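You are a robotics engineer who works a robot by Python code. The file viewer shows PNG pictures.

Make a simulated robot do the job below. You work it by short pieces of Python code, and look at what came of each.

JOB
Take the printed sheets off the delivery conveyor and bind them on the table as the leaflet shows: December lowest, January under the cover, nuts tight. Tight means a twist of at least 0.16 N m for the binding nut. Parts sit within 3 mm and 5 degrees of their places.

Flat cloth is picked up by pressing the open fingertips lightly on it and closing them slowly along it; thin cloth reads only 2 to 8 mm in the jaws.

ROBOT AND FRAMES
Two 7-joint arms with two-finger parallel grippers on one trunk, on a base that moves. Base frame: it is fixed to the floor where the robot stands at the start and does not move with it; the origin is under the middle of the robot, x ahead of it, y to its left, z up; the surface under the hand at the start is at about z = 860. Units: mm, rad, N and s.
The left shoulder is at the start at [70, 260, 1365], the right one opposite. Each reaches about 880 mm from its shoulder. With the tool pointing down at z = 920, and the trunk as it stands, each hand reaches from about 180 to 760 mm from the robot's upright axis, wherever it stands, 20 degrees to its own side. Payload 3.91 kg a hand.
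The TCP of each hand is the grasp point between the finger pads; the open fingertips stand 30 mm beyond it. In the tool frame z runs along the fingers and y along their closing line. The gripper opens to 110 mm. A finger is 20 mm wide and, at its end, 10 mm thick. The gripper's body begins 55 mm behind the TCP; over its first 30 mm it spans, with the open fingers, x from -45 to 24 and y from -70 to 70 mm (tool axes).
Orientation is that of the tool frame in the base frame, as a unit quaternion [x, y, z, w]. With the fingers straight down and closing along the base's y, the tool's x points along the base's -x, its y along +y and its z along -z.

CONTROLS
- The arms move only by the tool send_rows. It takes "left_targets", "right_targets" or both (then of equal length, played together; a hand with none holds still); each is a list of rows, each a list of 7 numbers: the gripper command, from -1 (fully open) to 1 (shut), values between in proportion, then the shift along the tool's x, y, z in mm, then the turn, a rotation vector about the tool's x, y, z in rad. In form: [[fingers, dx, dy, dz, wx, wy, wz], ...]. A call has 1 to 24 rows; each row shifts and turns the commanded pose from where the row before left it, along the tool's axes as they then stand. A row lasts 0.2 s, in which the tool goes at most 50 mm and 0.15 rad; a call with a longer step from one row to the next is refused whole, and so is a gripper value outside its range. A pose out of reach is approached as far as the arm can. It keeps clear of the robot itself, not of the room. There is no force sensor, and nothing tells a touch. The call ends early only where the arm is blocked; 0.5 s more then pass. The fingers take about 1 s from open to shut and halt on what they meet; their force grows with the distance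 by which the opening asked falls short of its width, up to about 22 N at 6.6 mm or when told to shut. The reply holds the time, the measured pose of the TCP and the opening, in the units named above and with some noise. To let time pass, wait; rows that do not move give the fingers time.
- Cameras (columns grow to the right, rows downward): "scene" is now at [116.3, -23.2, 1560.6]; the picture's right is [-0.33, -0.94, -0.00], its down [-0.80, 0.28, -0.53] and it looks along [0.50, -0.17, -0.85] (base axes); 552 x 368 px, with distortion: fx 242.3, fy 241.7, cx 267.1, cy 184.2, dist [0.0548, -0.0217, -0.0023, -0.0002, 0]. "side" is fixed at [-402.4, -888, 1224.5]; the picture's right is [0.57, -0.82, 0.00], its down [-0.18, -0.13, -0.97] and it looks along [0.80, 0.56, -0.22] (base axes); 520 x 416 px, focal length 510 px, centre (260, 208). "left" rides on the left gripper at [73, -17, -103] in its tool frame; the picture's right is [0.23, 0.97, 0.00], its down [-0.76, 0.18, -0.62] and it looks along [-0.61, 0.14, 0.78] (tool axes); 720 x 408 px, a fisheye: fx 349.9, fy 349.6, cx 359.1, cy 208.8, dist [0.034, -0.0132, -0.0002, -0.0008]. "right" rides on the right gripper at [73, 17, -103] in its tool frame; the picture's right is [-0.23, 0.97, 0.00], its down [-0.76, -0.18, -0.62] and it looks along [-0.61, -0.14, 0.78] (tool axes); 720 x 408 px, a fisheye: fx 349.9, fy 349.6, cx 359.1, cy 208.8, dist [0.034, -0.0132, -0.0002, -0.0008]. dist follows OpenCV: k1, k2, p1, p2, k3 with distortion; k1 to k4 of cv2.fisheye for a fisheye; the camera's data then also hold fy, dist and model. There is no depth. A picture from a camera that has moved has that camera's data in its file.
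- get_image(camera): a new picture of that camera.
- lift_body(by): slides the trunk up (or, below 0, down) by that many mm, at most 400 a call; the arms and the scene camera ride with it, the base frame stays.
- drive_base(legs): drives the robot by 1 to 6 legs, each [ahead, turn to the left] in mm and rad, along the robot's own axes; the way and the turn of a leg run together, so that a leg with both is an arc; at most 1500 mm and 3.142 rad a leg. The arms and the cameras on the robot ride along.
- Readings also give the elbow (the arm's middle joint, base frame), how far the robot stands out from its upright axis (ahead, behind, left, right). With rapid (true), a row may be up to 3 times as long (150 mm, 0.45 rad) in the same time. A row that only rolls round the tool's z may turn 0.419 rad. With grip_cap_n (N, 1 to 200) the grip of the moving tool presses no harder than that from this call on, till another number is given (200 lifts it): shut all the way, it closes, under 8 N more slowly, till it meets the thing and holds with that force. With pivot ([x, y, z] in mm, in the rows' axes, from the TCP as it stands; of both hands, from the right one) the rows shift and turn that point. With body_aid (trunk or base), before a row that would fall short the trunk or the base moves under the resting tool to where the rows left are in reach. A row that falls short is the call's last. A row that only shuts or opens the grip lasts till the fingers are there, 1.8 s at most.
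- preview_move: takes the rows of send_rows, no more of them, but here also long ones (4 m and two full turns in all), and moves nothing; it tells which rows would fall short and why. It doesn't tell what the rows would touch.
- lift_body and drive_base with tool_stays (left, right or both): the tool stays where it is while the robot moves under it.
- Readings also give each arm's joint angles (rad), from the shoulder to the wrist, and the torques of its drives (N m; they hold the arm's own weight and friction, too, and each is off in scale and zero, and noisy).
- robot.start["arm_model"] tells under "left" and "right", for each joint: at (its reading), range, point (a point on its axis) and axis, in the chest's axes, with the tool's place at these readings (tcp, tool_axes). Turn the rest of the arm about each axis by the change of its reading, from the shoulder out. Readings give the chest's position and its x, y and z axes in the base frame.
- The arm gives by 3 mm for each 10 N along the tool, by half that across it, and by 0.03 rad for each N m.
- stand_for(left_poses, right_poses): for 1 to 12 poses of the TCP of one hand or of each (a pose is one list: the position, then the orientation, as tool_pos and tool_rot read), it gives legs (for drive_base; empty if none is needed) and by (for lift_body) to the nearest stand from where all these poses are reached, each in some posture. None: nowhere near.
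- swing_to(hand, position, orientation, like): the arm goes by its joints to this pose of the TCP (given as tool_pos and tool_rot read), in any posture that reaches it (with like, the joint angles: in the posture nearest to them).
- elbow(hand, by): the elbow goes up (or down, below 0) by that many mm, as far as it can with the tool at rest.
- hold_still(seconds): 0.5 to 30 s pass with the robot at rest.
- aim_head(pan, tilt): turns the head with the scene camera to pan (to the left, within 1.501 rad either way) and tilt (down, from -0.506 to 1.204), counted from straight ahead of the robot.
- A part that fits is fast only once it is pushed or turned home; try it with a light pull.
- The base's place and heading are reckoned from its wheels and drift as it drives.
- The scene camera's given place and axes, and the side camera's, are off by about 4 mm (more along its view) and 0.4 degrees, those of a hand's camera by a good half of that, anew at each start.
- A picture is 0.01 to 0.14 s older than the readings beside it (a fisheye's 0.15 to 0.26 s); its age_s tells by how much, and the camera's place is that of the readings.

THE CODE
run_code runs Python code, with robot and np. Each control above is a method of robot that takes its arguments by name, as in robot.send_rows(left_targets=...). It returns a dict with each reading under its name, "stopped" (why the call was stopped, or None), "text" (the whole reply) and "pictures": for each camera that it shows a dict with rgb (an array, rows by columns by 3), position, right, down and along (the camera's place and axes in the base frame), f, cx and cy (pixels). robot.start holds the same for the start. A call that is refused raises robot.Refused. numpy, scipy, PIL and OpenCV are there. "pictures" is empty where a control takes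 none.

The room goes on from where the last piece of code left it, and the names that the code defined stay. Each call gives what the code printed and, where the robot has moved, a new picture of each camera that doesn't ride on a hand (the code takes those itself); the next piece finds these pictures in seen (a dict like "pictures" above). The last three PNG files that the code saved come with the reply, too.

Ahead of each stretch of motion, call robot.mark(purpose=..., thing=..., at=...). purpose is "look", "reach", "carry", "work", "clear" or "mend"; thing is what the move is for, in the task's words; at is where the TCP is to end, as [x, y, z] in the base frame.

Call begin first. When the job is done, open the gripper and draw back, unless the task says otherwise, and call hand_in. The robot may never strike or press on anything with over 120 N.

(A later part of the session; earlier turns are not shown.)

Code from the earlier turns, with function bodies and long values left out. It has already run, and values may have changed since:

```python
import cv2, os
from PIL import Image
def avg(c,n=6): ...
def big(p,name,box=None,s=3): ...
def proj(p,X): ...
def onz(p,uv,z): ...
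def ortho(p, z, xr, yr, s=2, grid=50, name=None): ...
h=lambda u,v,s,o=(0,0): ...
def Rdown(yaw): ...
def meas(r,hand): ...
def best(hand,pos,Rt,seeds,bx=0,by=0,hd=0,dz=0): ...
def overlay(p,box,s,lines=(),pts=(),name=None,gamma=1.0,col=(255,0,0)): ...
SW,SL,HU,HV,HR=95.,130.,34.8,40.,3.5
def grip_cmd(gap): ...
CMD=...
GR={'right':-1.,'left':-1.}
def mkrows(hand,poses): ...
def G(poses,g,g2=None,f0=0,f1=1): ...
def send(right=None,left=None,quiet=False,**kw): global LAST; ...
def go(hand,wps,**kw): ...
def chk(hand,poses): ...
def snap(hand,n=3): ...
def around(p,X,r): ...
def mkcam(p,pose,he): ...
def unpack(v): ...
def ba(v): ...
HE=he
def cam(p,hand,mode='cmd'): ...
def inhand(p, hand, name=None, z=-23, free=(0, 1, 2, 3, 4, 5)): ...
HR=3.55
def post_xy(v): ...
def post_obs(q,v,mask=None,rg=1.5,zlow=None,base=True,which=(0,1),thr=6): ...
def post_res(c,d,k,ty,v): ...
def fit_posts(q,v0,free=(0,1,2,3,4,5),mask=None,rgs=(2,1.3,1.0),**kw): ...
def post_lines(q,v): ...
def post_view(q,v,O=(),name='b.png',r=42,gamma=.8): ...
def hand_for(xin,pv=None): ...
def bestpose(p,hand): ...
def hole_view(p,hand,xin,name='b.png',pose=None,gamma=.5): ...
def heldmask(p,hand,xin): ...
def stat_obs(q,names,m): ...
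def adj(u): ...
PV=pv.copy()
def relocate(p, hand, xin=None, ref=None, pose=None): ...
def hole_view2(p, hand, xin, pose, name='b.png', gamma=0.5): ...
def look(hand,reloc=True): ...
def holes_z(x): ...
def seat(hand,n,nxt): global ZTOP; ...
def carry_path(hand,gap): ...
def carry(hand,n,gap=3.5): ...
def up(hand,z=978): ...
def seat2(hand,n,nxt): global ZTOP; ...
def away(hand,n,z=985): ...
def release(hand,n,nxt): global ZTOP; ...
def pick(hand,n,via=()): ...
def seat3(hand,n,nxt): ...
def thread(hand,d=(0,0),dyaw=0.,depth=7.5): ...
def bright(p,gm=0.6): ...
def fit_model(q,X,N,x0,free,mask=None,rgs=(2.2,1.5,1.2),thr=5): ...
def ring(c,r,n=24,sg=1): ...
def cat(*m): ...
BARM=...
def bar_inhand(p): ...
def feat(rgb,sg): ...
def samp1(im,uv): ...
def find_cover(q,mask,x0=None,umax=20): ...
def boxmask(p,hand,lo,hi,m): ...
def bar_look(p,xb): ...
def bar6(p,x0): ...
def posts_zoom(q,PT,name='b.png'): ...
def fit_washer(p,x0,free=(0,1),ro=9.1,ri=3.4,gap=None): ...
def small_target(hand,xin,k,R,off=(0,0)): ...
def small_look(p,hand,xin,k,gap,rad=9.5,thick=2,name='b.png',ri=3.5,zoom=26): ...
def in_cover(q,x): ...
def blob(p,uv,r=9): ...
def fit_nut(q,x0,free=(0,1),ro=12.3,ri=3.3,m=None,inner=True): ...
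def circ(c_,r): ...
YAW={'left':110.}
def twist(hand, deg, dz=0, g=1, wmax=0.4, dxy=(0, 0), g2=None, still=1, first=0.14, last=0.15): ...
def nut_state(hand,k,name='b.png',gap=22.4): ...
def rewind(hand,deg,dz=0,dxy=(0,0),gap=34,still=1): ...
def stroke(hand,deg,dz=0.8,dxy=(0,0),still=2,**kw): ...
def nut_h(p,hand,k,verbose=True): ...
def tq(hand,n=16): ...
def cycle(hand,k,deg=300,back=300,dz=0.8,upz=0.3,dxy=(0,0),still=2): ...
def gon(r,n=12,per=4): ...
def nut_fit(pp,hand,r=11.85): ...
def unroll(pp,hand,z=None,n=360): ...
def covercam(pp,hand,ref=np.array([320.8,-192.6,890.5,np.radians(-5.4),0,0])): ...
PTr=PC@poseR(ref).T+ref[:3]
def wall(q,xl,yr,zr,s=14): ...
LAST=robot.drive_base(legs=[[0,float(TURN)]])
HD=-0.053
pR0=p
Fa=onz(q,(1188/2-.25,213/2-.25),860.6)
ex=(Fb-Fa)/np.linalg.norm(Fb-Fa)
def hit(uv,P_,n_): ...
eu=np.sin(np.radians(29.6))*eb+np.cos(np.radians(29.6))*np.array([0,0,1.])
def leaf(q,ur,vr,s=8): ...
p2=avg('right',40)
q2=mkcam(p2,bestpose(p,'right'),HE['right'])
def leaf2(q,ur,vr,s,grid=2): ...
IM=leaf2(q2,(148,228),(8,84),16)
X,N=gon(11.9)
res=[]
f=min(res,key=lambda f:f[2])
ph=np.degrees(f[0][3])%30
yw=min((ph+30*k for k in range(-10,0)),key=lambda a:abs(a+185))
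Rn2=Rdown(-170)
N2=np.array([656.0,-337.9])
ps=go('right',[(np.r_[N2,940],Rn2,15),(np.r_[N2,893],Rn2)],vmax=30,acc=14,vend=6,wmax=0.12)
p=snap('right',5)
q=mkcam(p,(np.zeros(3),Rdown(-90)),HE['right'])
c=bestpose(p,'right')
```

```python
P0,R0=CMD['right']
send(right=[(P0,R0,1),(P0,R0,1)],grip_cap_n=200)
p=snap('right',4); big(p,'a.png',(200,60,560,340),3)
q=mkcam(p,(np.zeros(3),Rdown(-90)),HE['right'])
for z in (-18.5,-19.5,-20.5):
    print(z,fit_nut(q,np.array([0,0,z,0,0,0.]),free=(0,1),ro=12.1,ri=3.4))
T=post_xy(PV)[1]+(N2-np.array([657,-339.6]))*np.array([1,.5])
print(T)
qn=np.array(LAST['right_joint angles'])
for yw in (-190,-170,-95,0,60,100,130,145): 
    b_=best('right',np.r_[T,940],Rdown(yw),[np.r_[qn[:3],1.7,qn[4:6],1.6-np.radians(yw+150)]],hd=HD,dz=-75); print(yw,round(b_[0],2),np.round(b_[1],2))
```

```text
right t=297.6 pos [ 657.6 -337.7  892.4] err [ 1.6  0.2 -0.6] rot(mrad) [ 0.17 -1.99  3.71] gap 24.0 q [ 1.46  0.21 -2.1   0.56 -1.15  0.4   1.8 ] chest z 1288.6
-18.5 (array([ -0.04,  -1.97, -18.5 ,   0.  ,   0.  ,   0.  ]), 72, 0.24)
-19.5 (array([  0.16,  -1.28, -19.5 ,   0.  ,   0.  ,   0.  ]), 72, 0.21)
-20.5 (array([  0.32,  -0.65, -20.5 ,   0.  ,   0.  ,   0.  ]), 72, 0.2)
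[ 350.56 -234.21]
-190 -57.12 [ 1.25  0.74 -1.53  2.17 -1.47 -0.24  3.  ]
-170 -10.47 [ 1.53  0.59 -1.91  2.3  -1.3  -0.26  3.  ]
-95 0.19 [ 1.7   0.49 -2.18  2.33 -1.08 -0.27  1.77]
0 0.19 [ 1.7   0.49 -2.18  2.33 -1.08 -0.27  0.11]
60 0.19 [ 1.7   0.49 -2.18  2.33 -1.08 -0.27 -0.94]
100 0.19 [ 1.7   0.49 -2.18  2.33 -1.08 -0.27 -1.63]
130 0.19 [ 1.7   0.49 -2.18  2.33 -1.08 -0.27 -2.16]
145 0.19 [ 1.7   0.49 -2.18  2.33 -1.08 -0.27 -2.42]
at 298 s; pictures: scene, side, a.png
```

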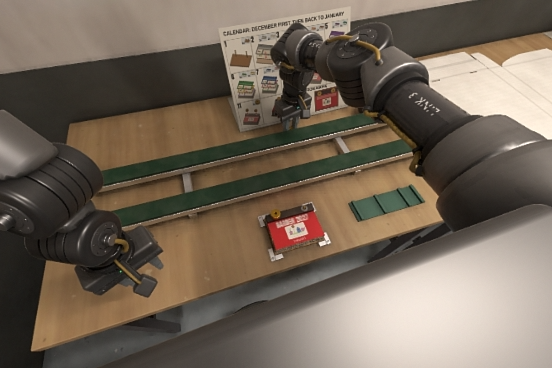

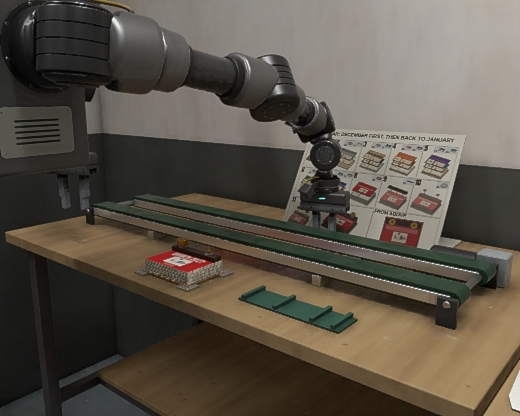

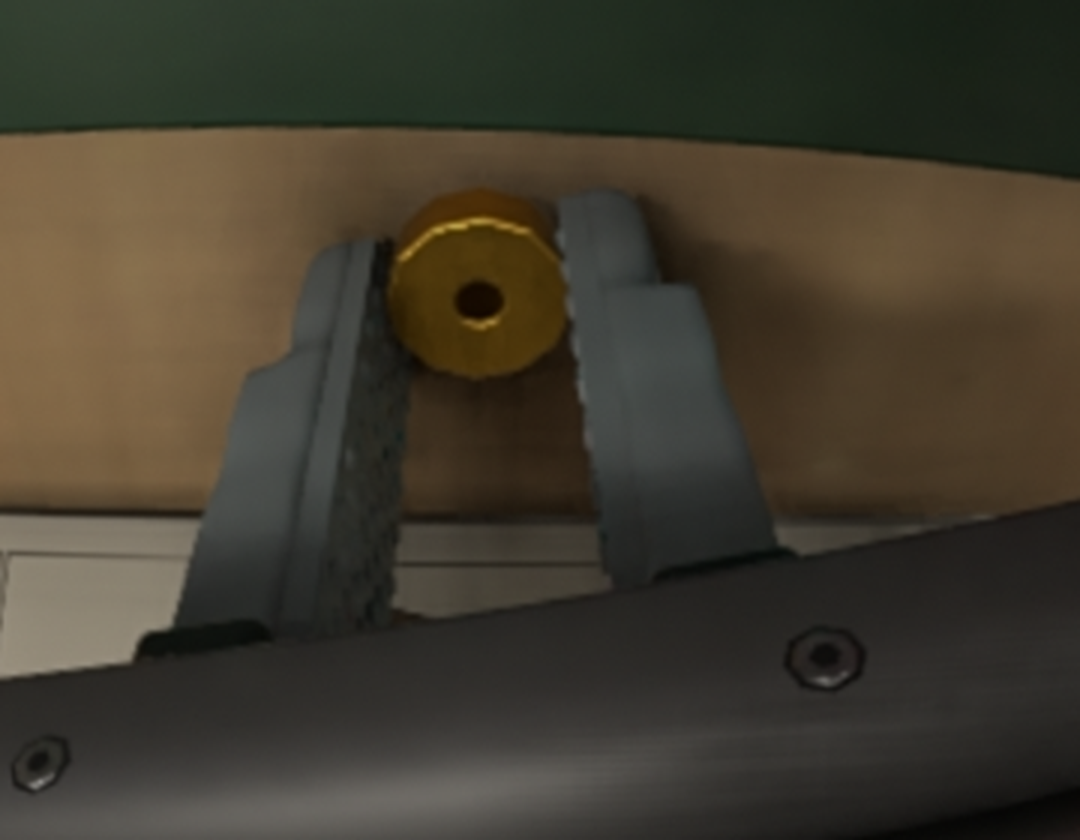

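```python
xin=np.array([0.15,-1.2,-19.6,0,0,0.]); Y0=158.
Rs2=Rdown(Y0); Hr=Rs2@Rdown(-90).T; Tc=T-(Hr@xin[:3])[:2]
P0,R0=CMD['right']; A_=np.r_[P0[:2],985]; B_=np.r_[Tc,1000]
ps=go('right',[(A_,R0,40),(A_*2/3+B_/3+[0,0,8],Rdown(-170+109),30),(A_/3+B_*2/3+[0,0,5],Rdown(-170+219),30),(B_,Rs2,20),(np.r_[Tc,974],Rs2)],vmax=42,acc=16,vend=9,wmax=0.34)
print(len(ps))
for a_ in ps: print(np.round(a_[0]),round(np.degrees(np.arctan2(a_[1][1,0],a_[1][0,0]))),end=' | ')
rows=mkrows('right',G(ps,1)); print(); print(np.abs(np.array(rows))[:,1:].max(0))
txt=robot.preview_move(right_targets=rows[:24])['text']; print(txt)
```

```text
24
[ 656. -338.  901.] -170 | [ 656. -338.  925.] -170 | [ 654. -337.  961.] -170 | [ 641. -333.  982.] -160 | [ 628. -328.  988.] -141 | [ 611. -323.  991.] -122 | [ 594. -317.  993.] -103 | [ 577. -311.  995.] -85 | [ 559. -305.  997.] -66 | [ 542. -299.  998.] -47 | [ 525. -293.  999.] -29 | [ 508. -287.  999.] -10 | [ 490. -282.  999.] 9 | [ 473. -276. 1000.] 27 | [ 456. -270. 1000.] 46 | [ 439. -264. 1000.] 65 | [ 421. -258. 1000.] 83 | [ 404. -252. 1000.] 102 | [ 386. -246. 1000.] 121 | [ 370. -241. 1000.] 138 | [ 362. -238.  999.] 152 | [ 354. -235.  992.] 158 | [ 352. -235.  979.] 158 | [ 352. -235.  974.] 158 | 
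[17.98 18.28 36.83  0.    0.    0.33]
every row is in reach
at 298 s; pictures: scene, side
```

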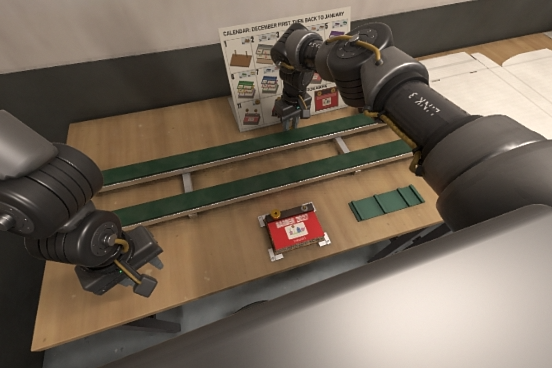

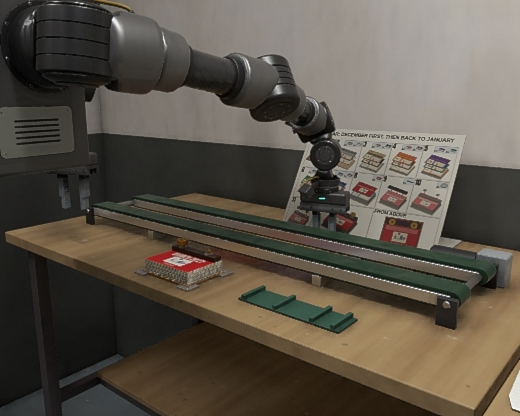

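```python
robot.mark(purpose='carry',thing='binding nut',at=[*Tc,940])
send(right=G(ps,1),rapid=True); YAW['right']=Y0
p=snap('right',5); big(p,'a.png',(120,0,560,340),2.5)
q=mkcam(p,(np.zeros(3),Rdown(-90)),HE['right'])
f=fit_nut(q,xin,free=(0,1),ro=12.1,ri=3.4); print(f); xin=f[0]
d,x=small_look(p,'right',xin,1,p['gap'],rad=12.5,thick=13,zoom=45); print(x, LAST['right_joint torques'])
```

```text
right t=302.8 pos [ 352.5 -234.8  973. ] err [ 0.77 -0.28 -1.  ] rot(mrad) [ 1.2  -4.31  3.69] gap 0.0 q [ 1.82  0.47 -2.2   2.38 -1.04 -0.2  -2.61] chest z 1291.0
(array([  0.63,  -3.96, -19.6 ,   0.  ,   0.  ,   0.  ]), 20, 0.33)
cover [ 321.99 -191.9   889.92] -5.19 n 3383 rms 0.025
post top - part top [  4.57  -0.86 -42.77] TCP-cmd [ 0.18 -0.13 -1.07]
[ 321.99 -191.9   889.92   -0.09    0.      0.  ] [19.69, -1.36, 4.03, 1.02, 0.03, 0.06, -0.05]
at 303 s; pictures: scene, side, a.png, b.png
```

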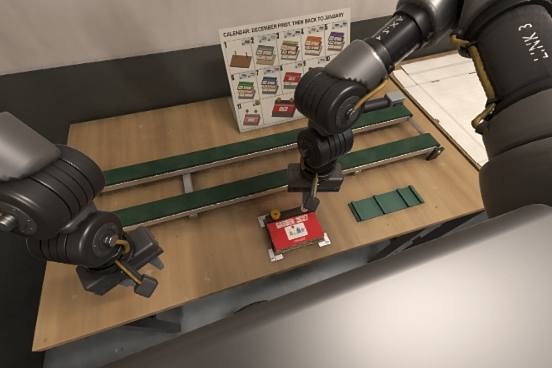

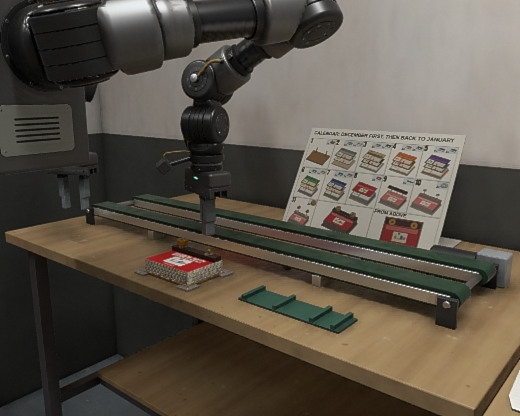

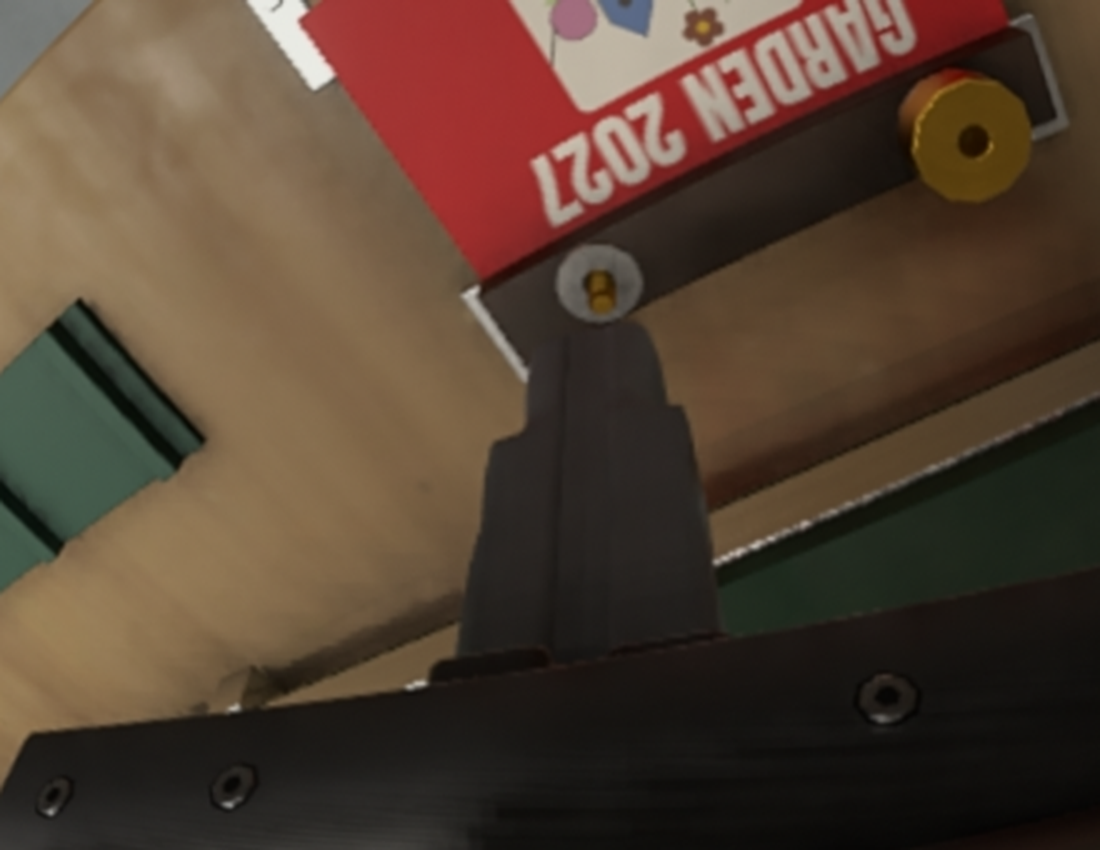

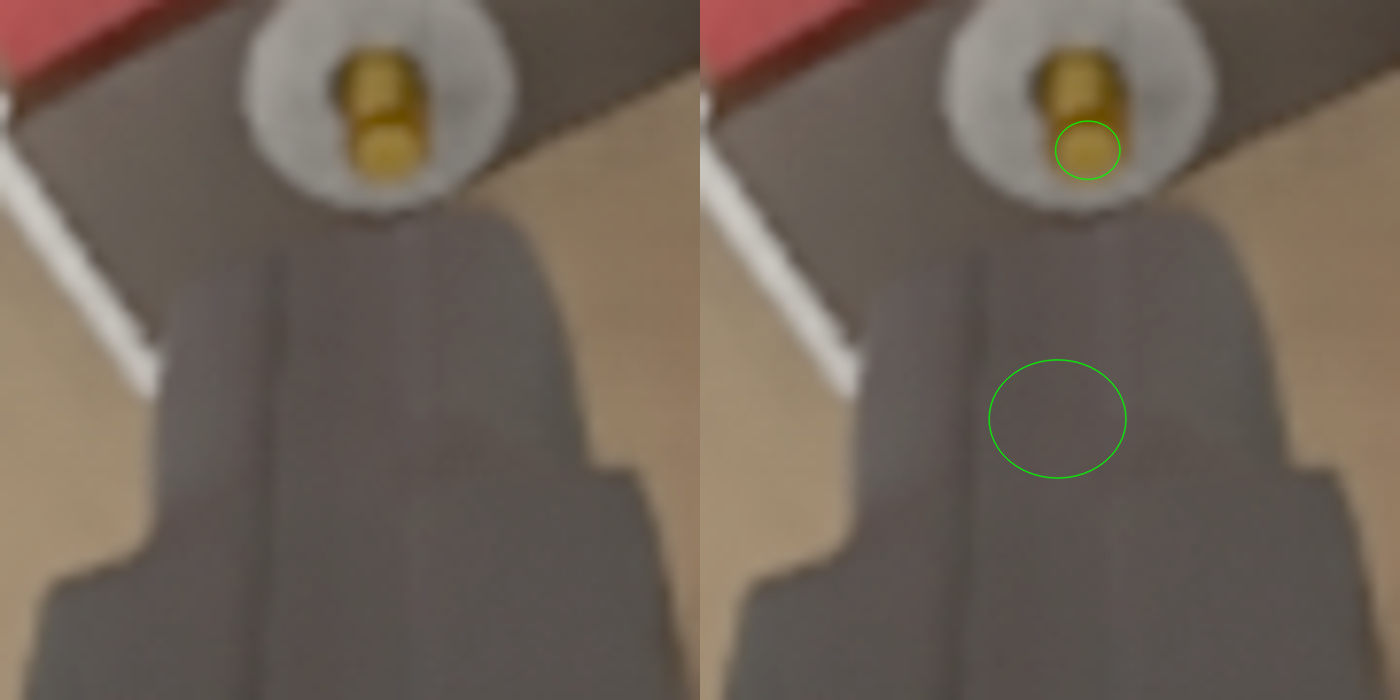

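```python
s=avg('scene',8); big(s,'a.png',(180,90,450,290),5)
s2=avg('side',8); big(s2,'b.png',(130,190,520,350),4)
pr=avg('right',6); big(pr,'c.png',(0,0,720,408),2)
```

```text
at 303 s; pictures: a.png, b.png, c.png
```

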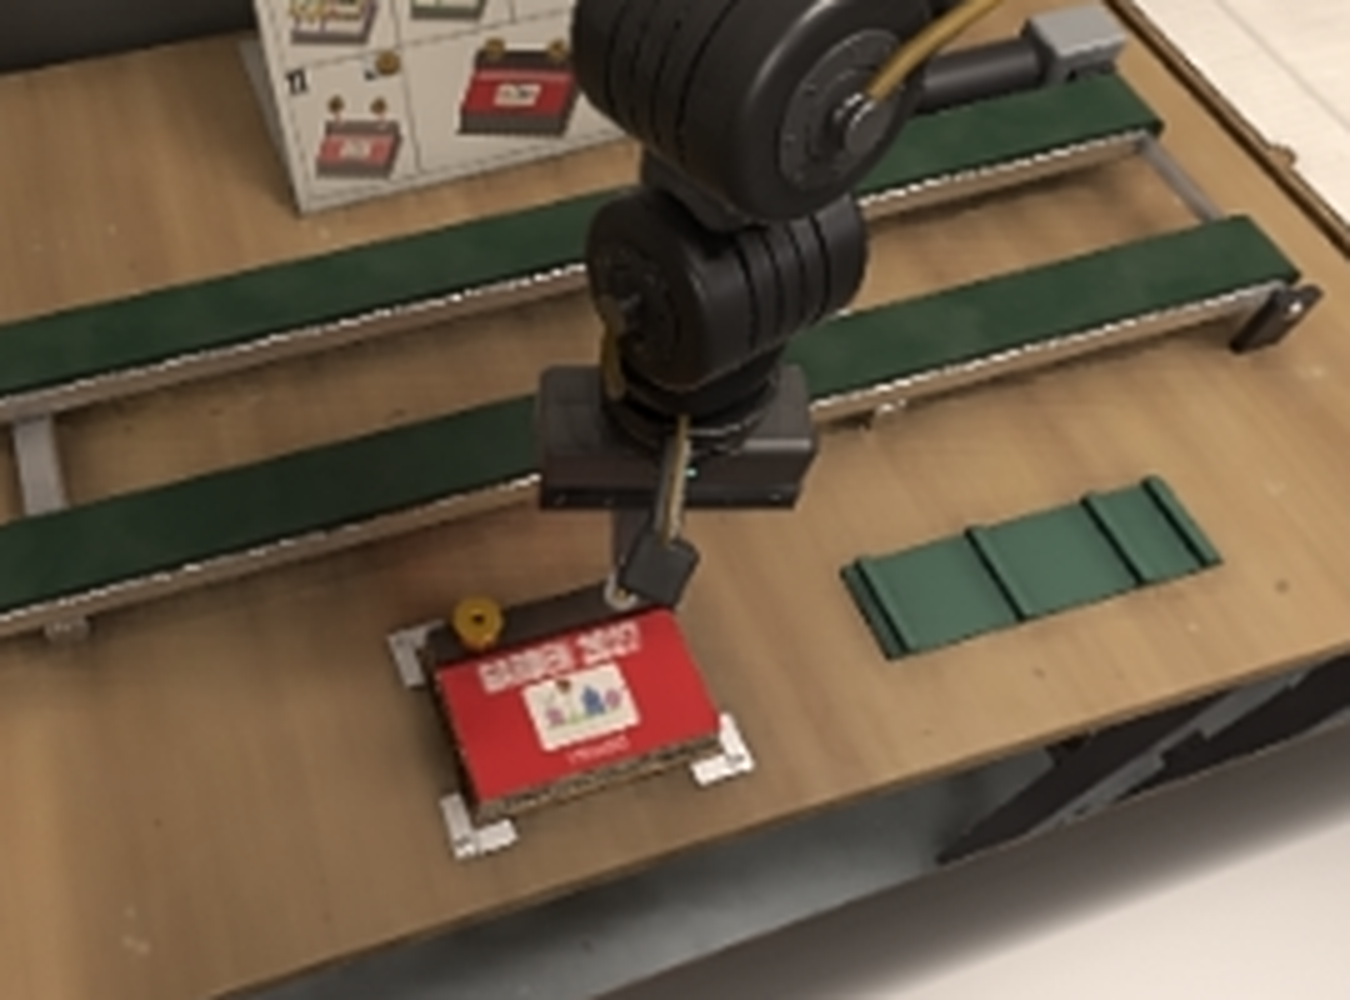

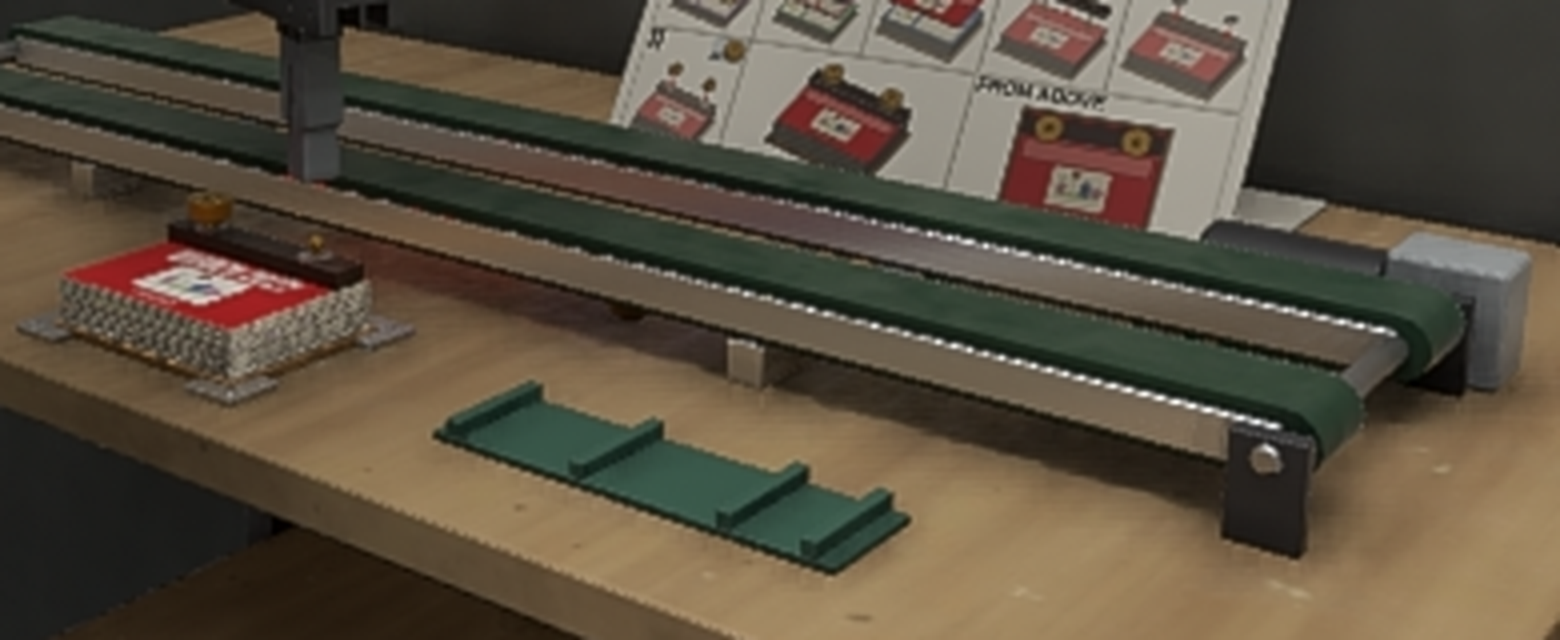

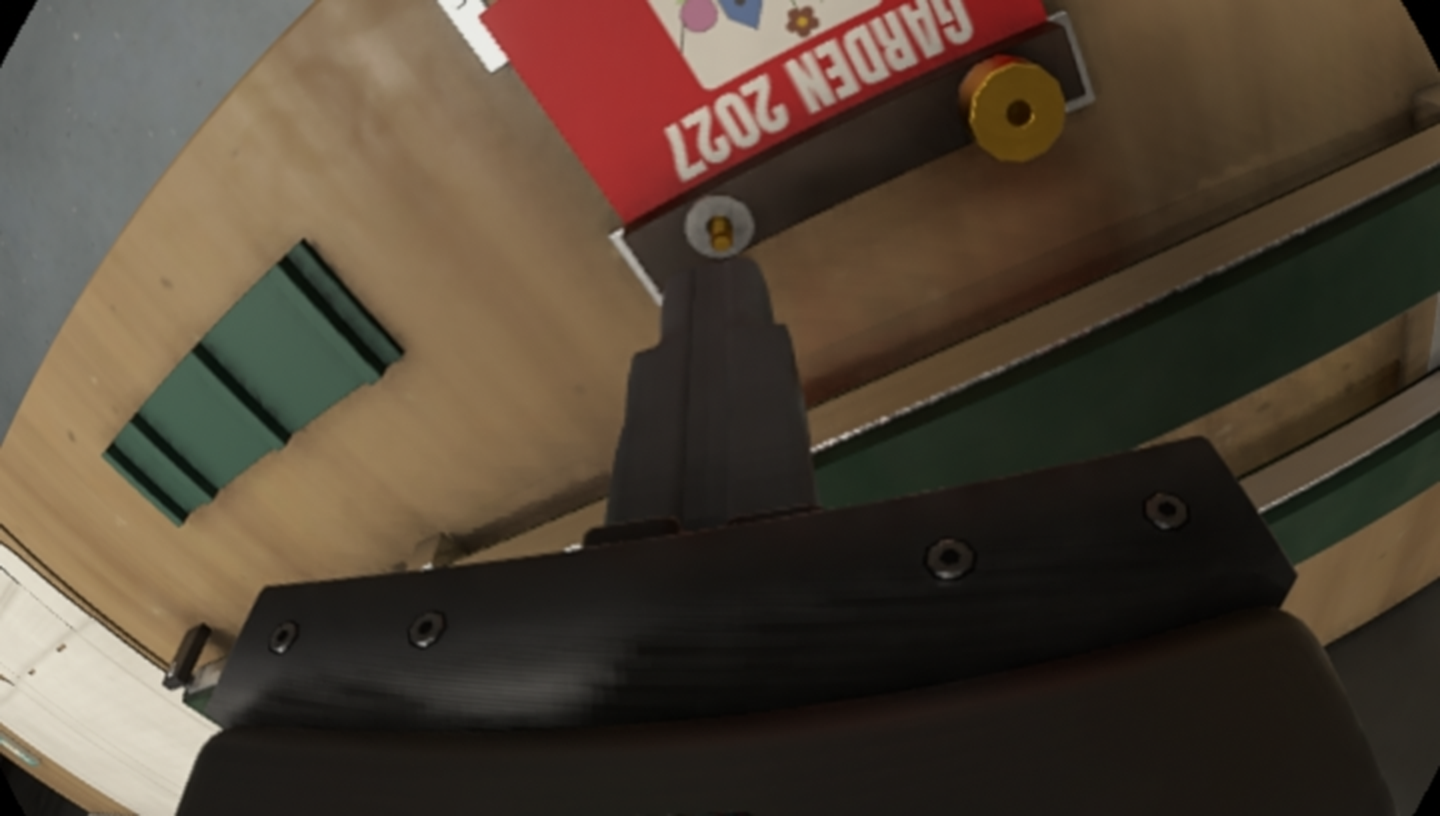

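```python
s2=avg('side',20); overlay(s2,(262,248,330,296),20,name='a.png',gamma=.55)
pl=avg('left',6); big(pl,'b.png',(0,0,720,408),2)
# side camera offset, from nut 1
for nm,W_ in (('nut1 top',PTr[0]+[0,0,7]),('right post top',PTr[1])): print(nm,proj(s2,W_[None])[0])
```

```text
nut1 top [184.23 238.72]
right post top [210.52 249.38]
at 303 s; pictures: a.png, b.png
```

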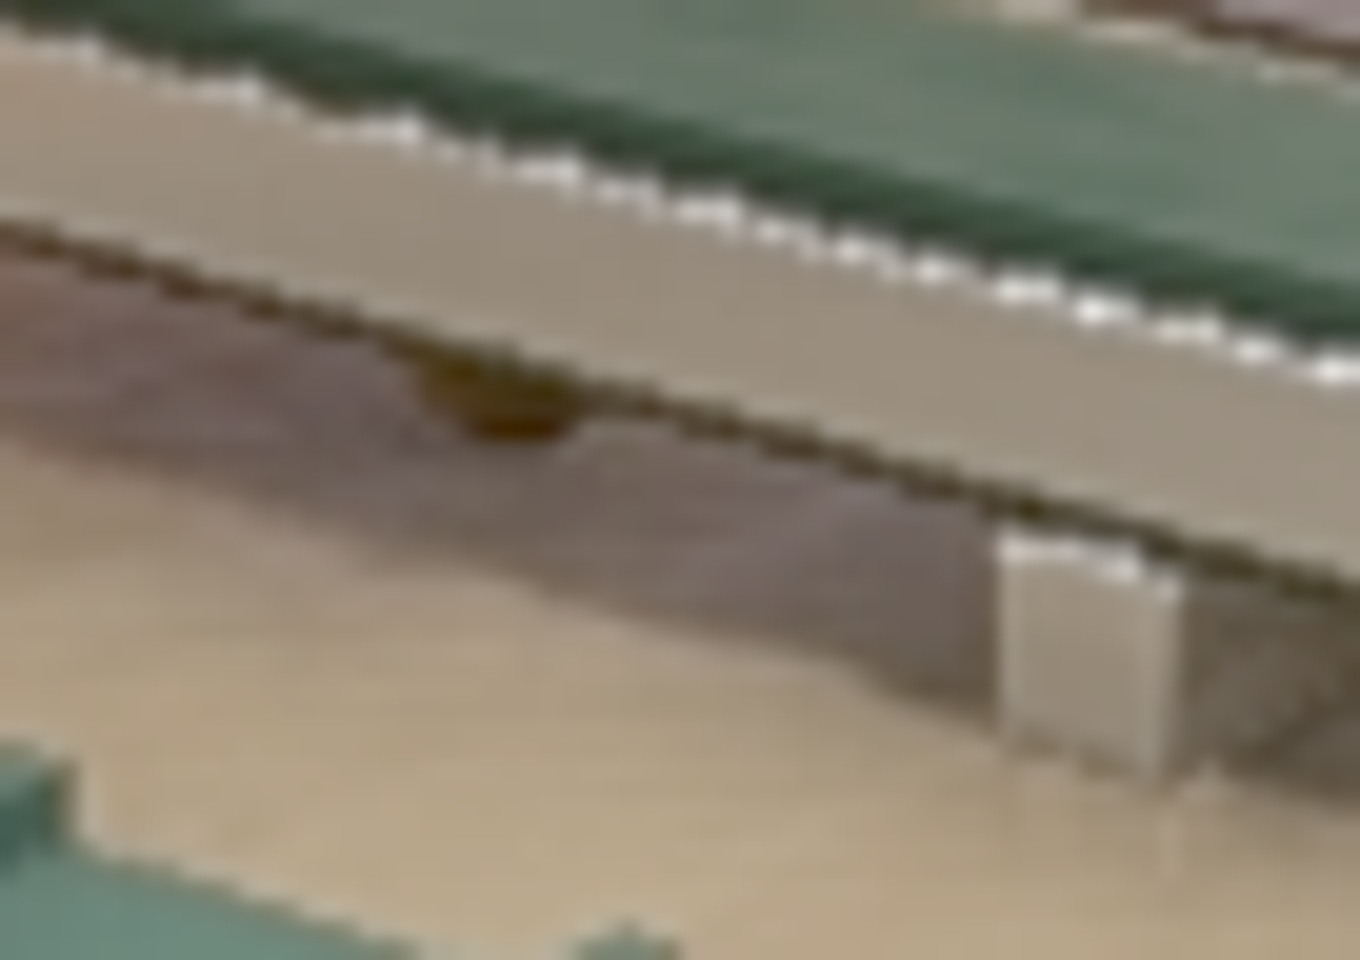

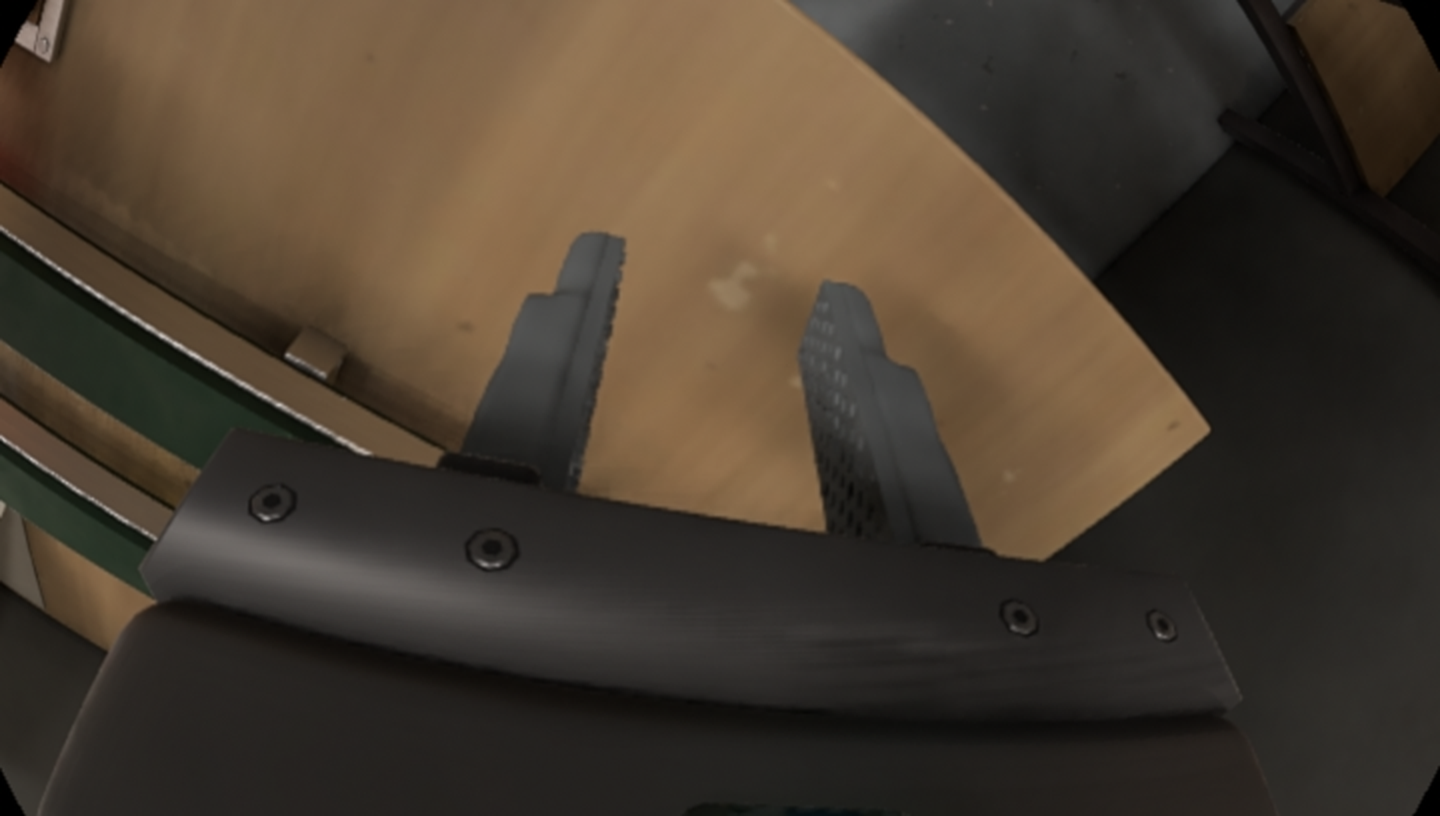

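```python
off=np.array([2.0,0.]); o=(262,248)
S_=lambda u,v: h(u,v,20,o)+off
print('nut low point',onz(s2,S_(520,440),860.6))
print('cross member corners',onz(s2,S_(1005,745),860.6),onz(s2,S_(1165,780),860.6))
pr=avg('right',6); qr=mkcam(pr,meas(LAST,'right'),HE['right'])
for nm,uv,z in (('belt near edge',(1100,335),916),('belt near edge',(1400,195),916),('belt far edge',(1170,435),916),('belt far edge',(1400,312),916),('far belt near edge',(1300,540),916),('far belt near edge',(1430,438),916),('far belt far edge',(1400,507),916)):
    print(nm,onz(qr,h(*uv,2),z))
print(onz(qr,h(1100,280,2),880),onz(qr,h(1400,143,2),880))
# belts from above, from the scene camera
ortho(s,916,(380,720),(-700,100),2,50,name='a.png');
ortho(mkcam(pR0,bestpose(pR0,'right'),HE['right']),916,(480,760),(-600,-100),2.5,20,name='b.png');
```

```text
nut low point [ 461.29 -356.75  860.6 ]
cross member corners [ 414.73 -440.69  860.6 ] [ 415.59 -457.65  860.6 ]
belt near edge [ 435.1  -157.32  916.  ]
belt near edge [447.87 -33.7  916.  ]
belt far edge [ 491.81 -143.97  916.  ]
belt far edge [499.48 -34.57 916.  ]
far belt near edge [612.28 -87.2  916.  ]
far belt near edge [596.33  -4.38 916.  ]
far belt far edge [642.62 -18.33 916.  ]
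[ 445.6  -142.37  880.  ] [459.99   5.07 880.  ]
at 303 s; pictures: a.png, b.png
```

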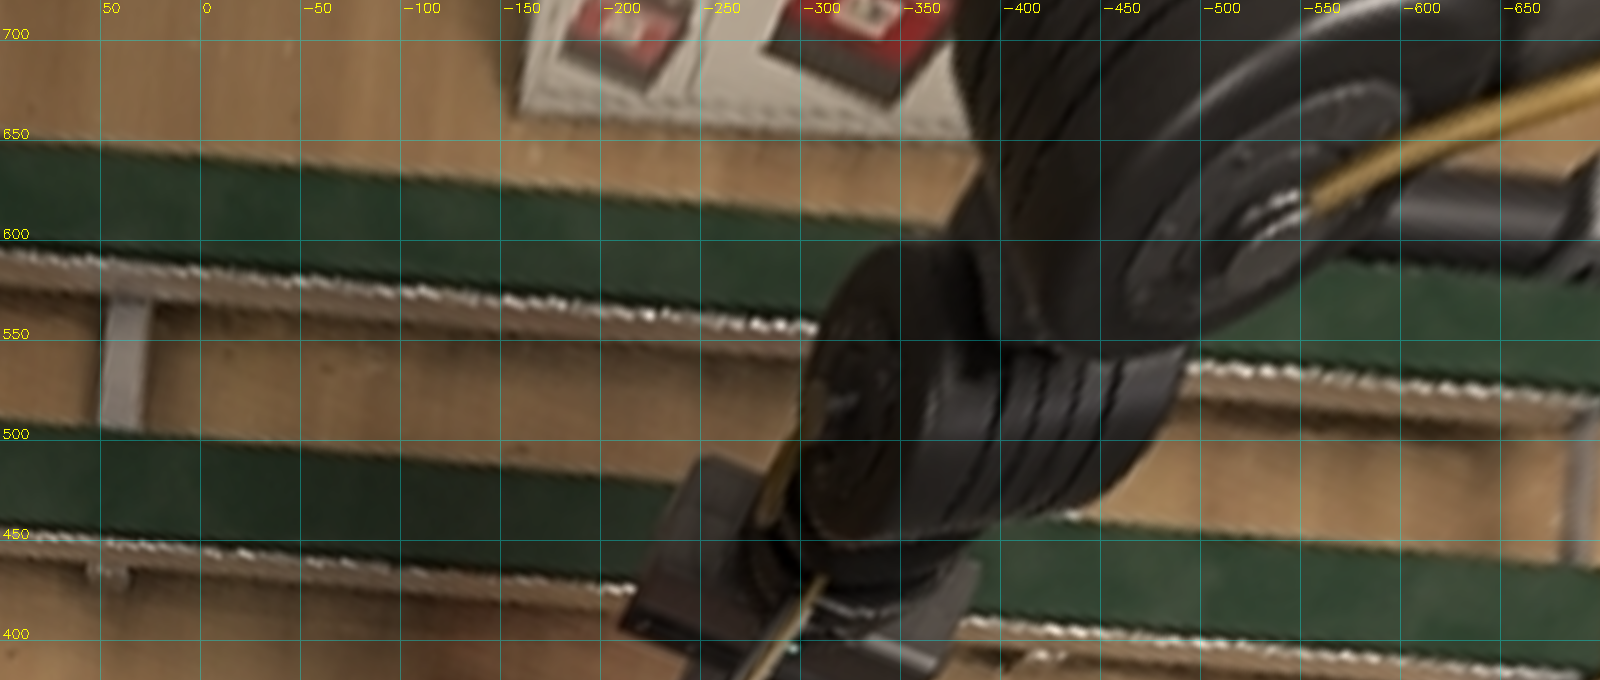

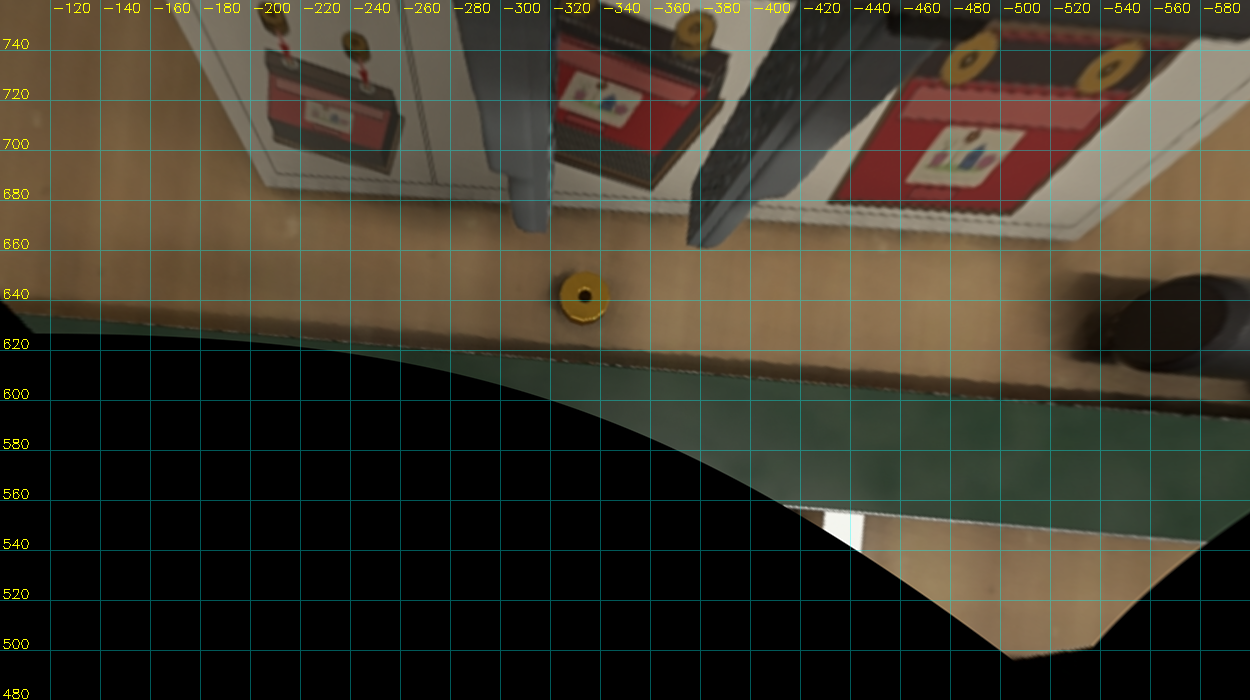

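```python
E=np.array([492,-352,975.]); P0,R0=CMD['right']
ps=go('right',[((P0+E)/2+[0,0,15],Rdown(76),60),(E,Rdown(-5.3))],vmax=40,acc=14,vend=10,wmax=0.3); print(len(ps))
rows=mkrows('right',G(ps,1)); print(robot.preview_move(right_targets=rows)['text'])
robot.mark(purpose='mend',thing='binding nut',at=[485,-352,893])
send(right=G(ps+[ps[-1]],1,grip_cmd(50),0,0.7),rapid=True)
p=snap('right',10); pM=p; big(p,'a.png',(0,0,720,408),2)
q=mkcam(p,bestpose(p,'right'),HE['right']); overlay(q,around(q,np.array([468,-352,868.]),70),10,name='b.png',gamma=.5)
big(avg('scene',6),'c.png',(260,120,400,230),8)
```

```text
13
every row is in reach
right t=305.8 pos [ 491.5 -354.1  973.4] err [-0.5 -2.1 -1.6] rot(mrad) [ 5.9  -2.28  2.47] gap 50.1 q [ 1.77  0.72 -2.1   1.8  -1.15  0.06 -0.49] chest z 1289.4
at 306 s; pictures: scene, side, a.png, b.png, c.png
```

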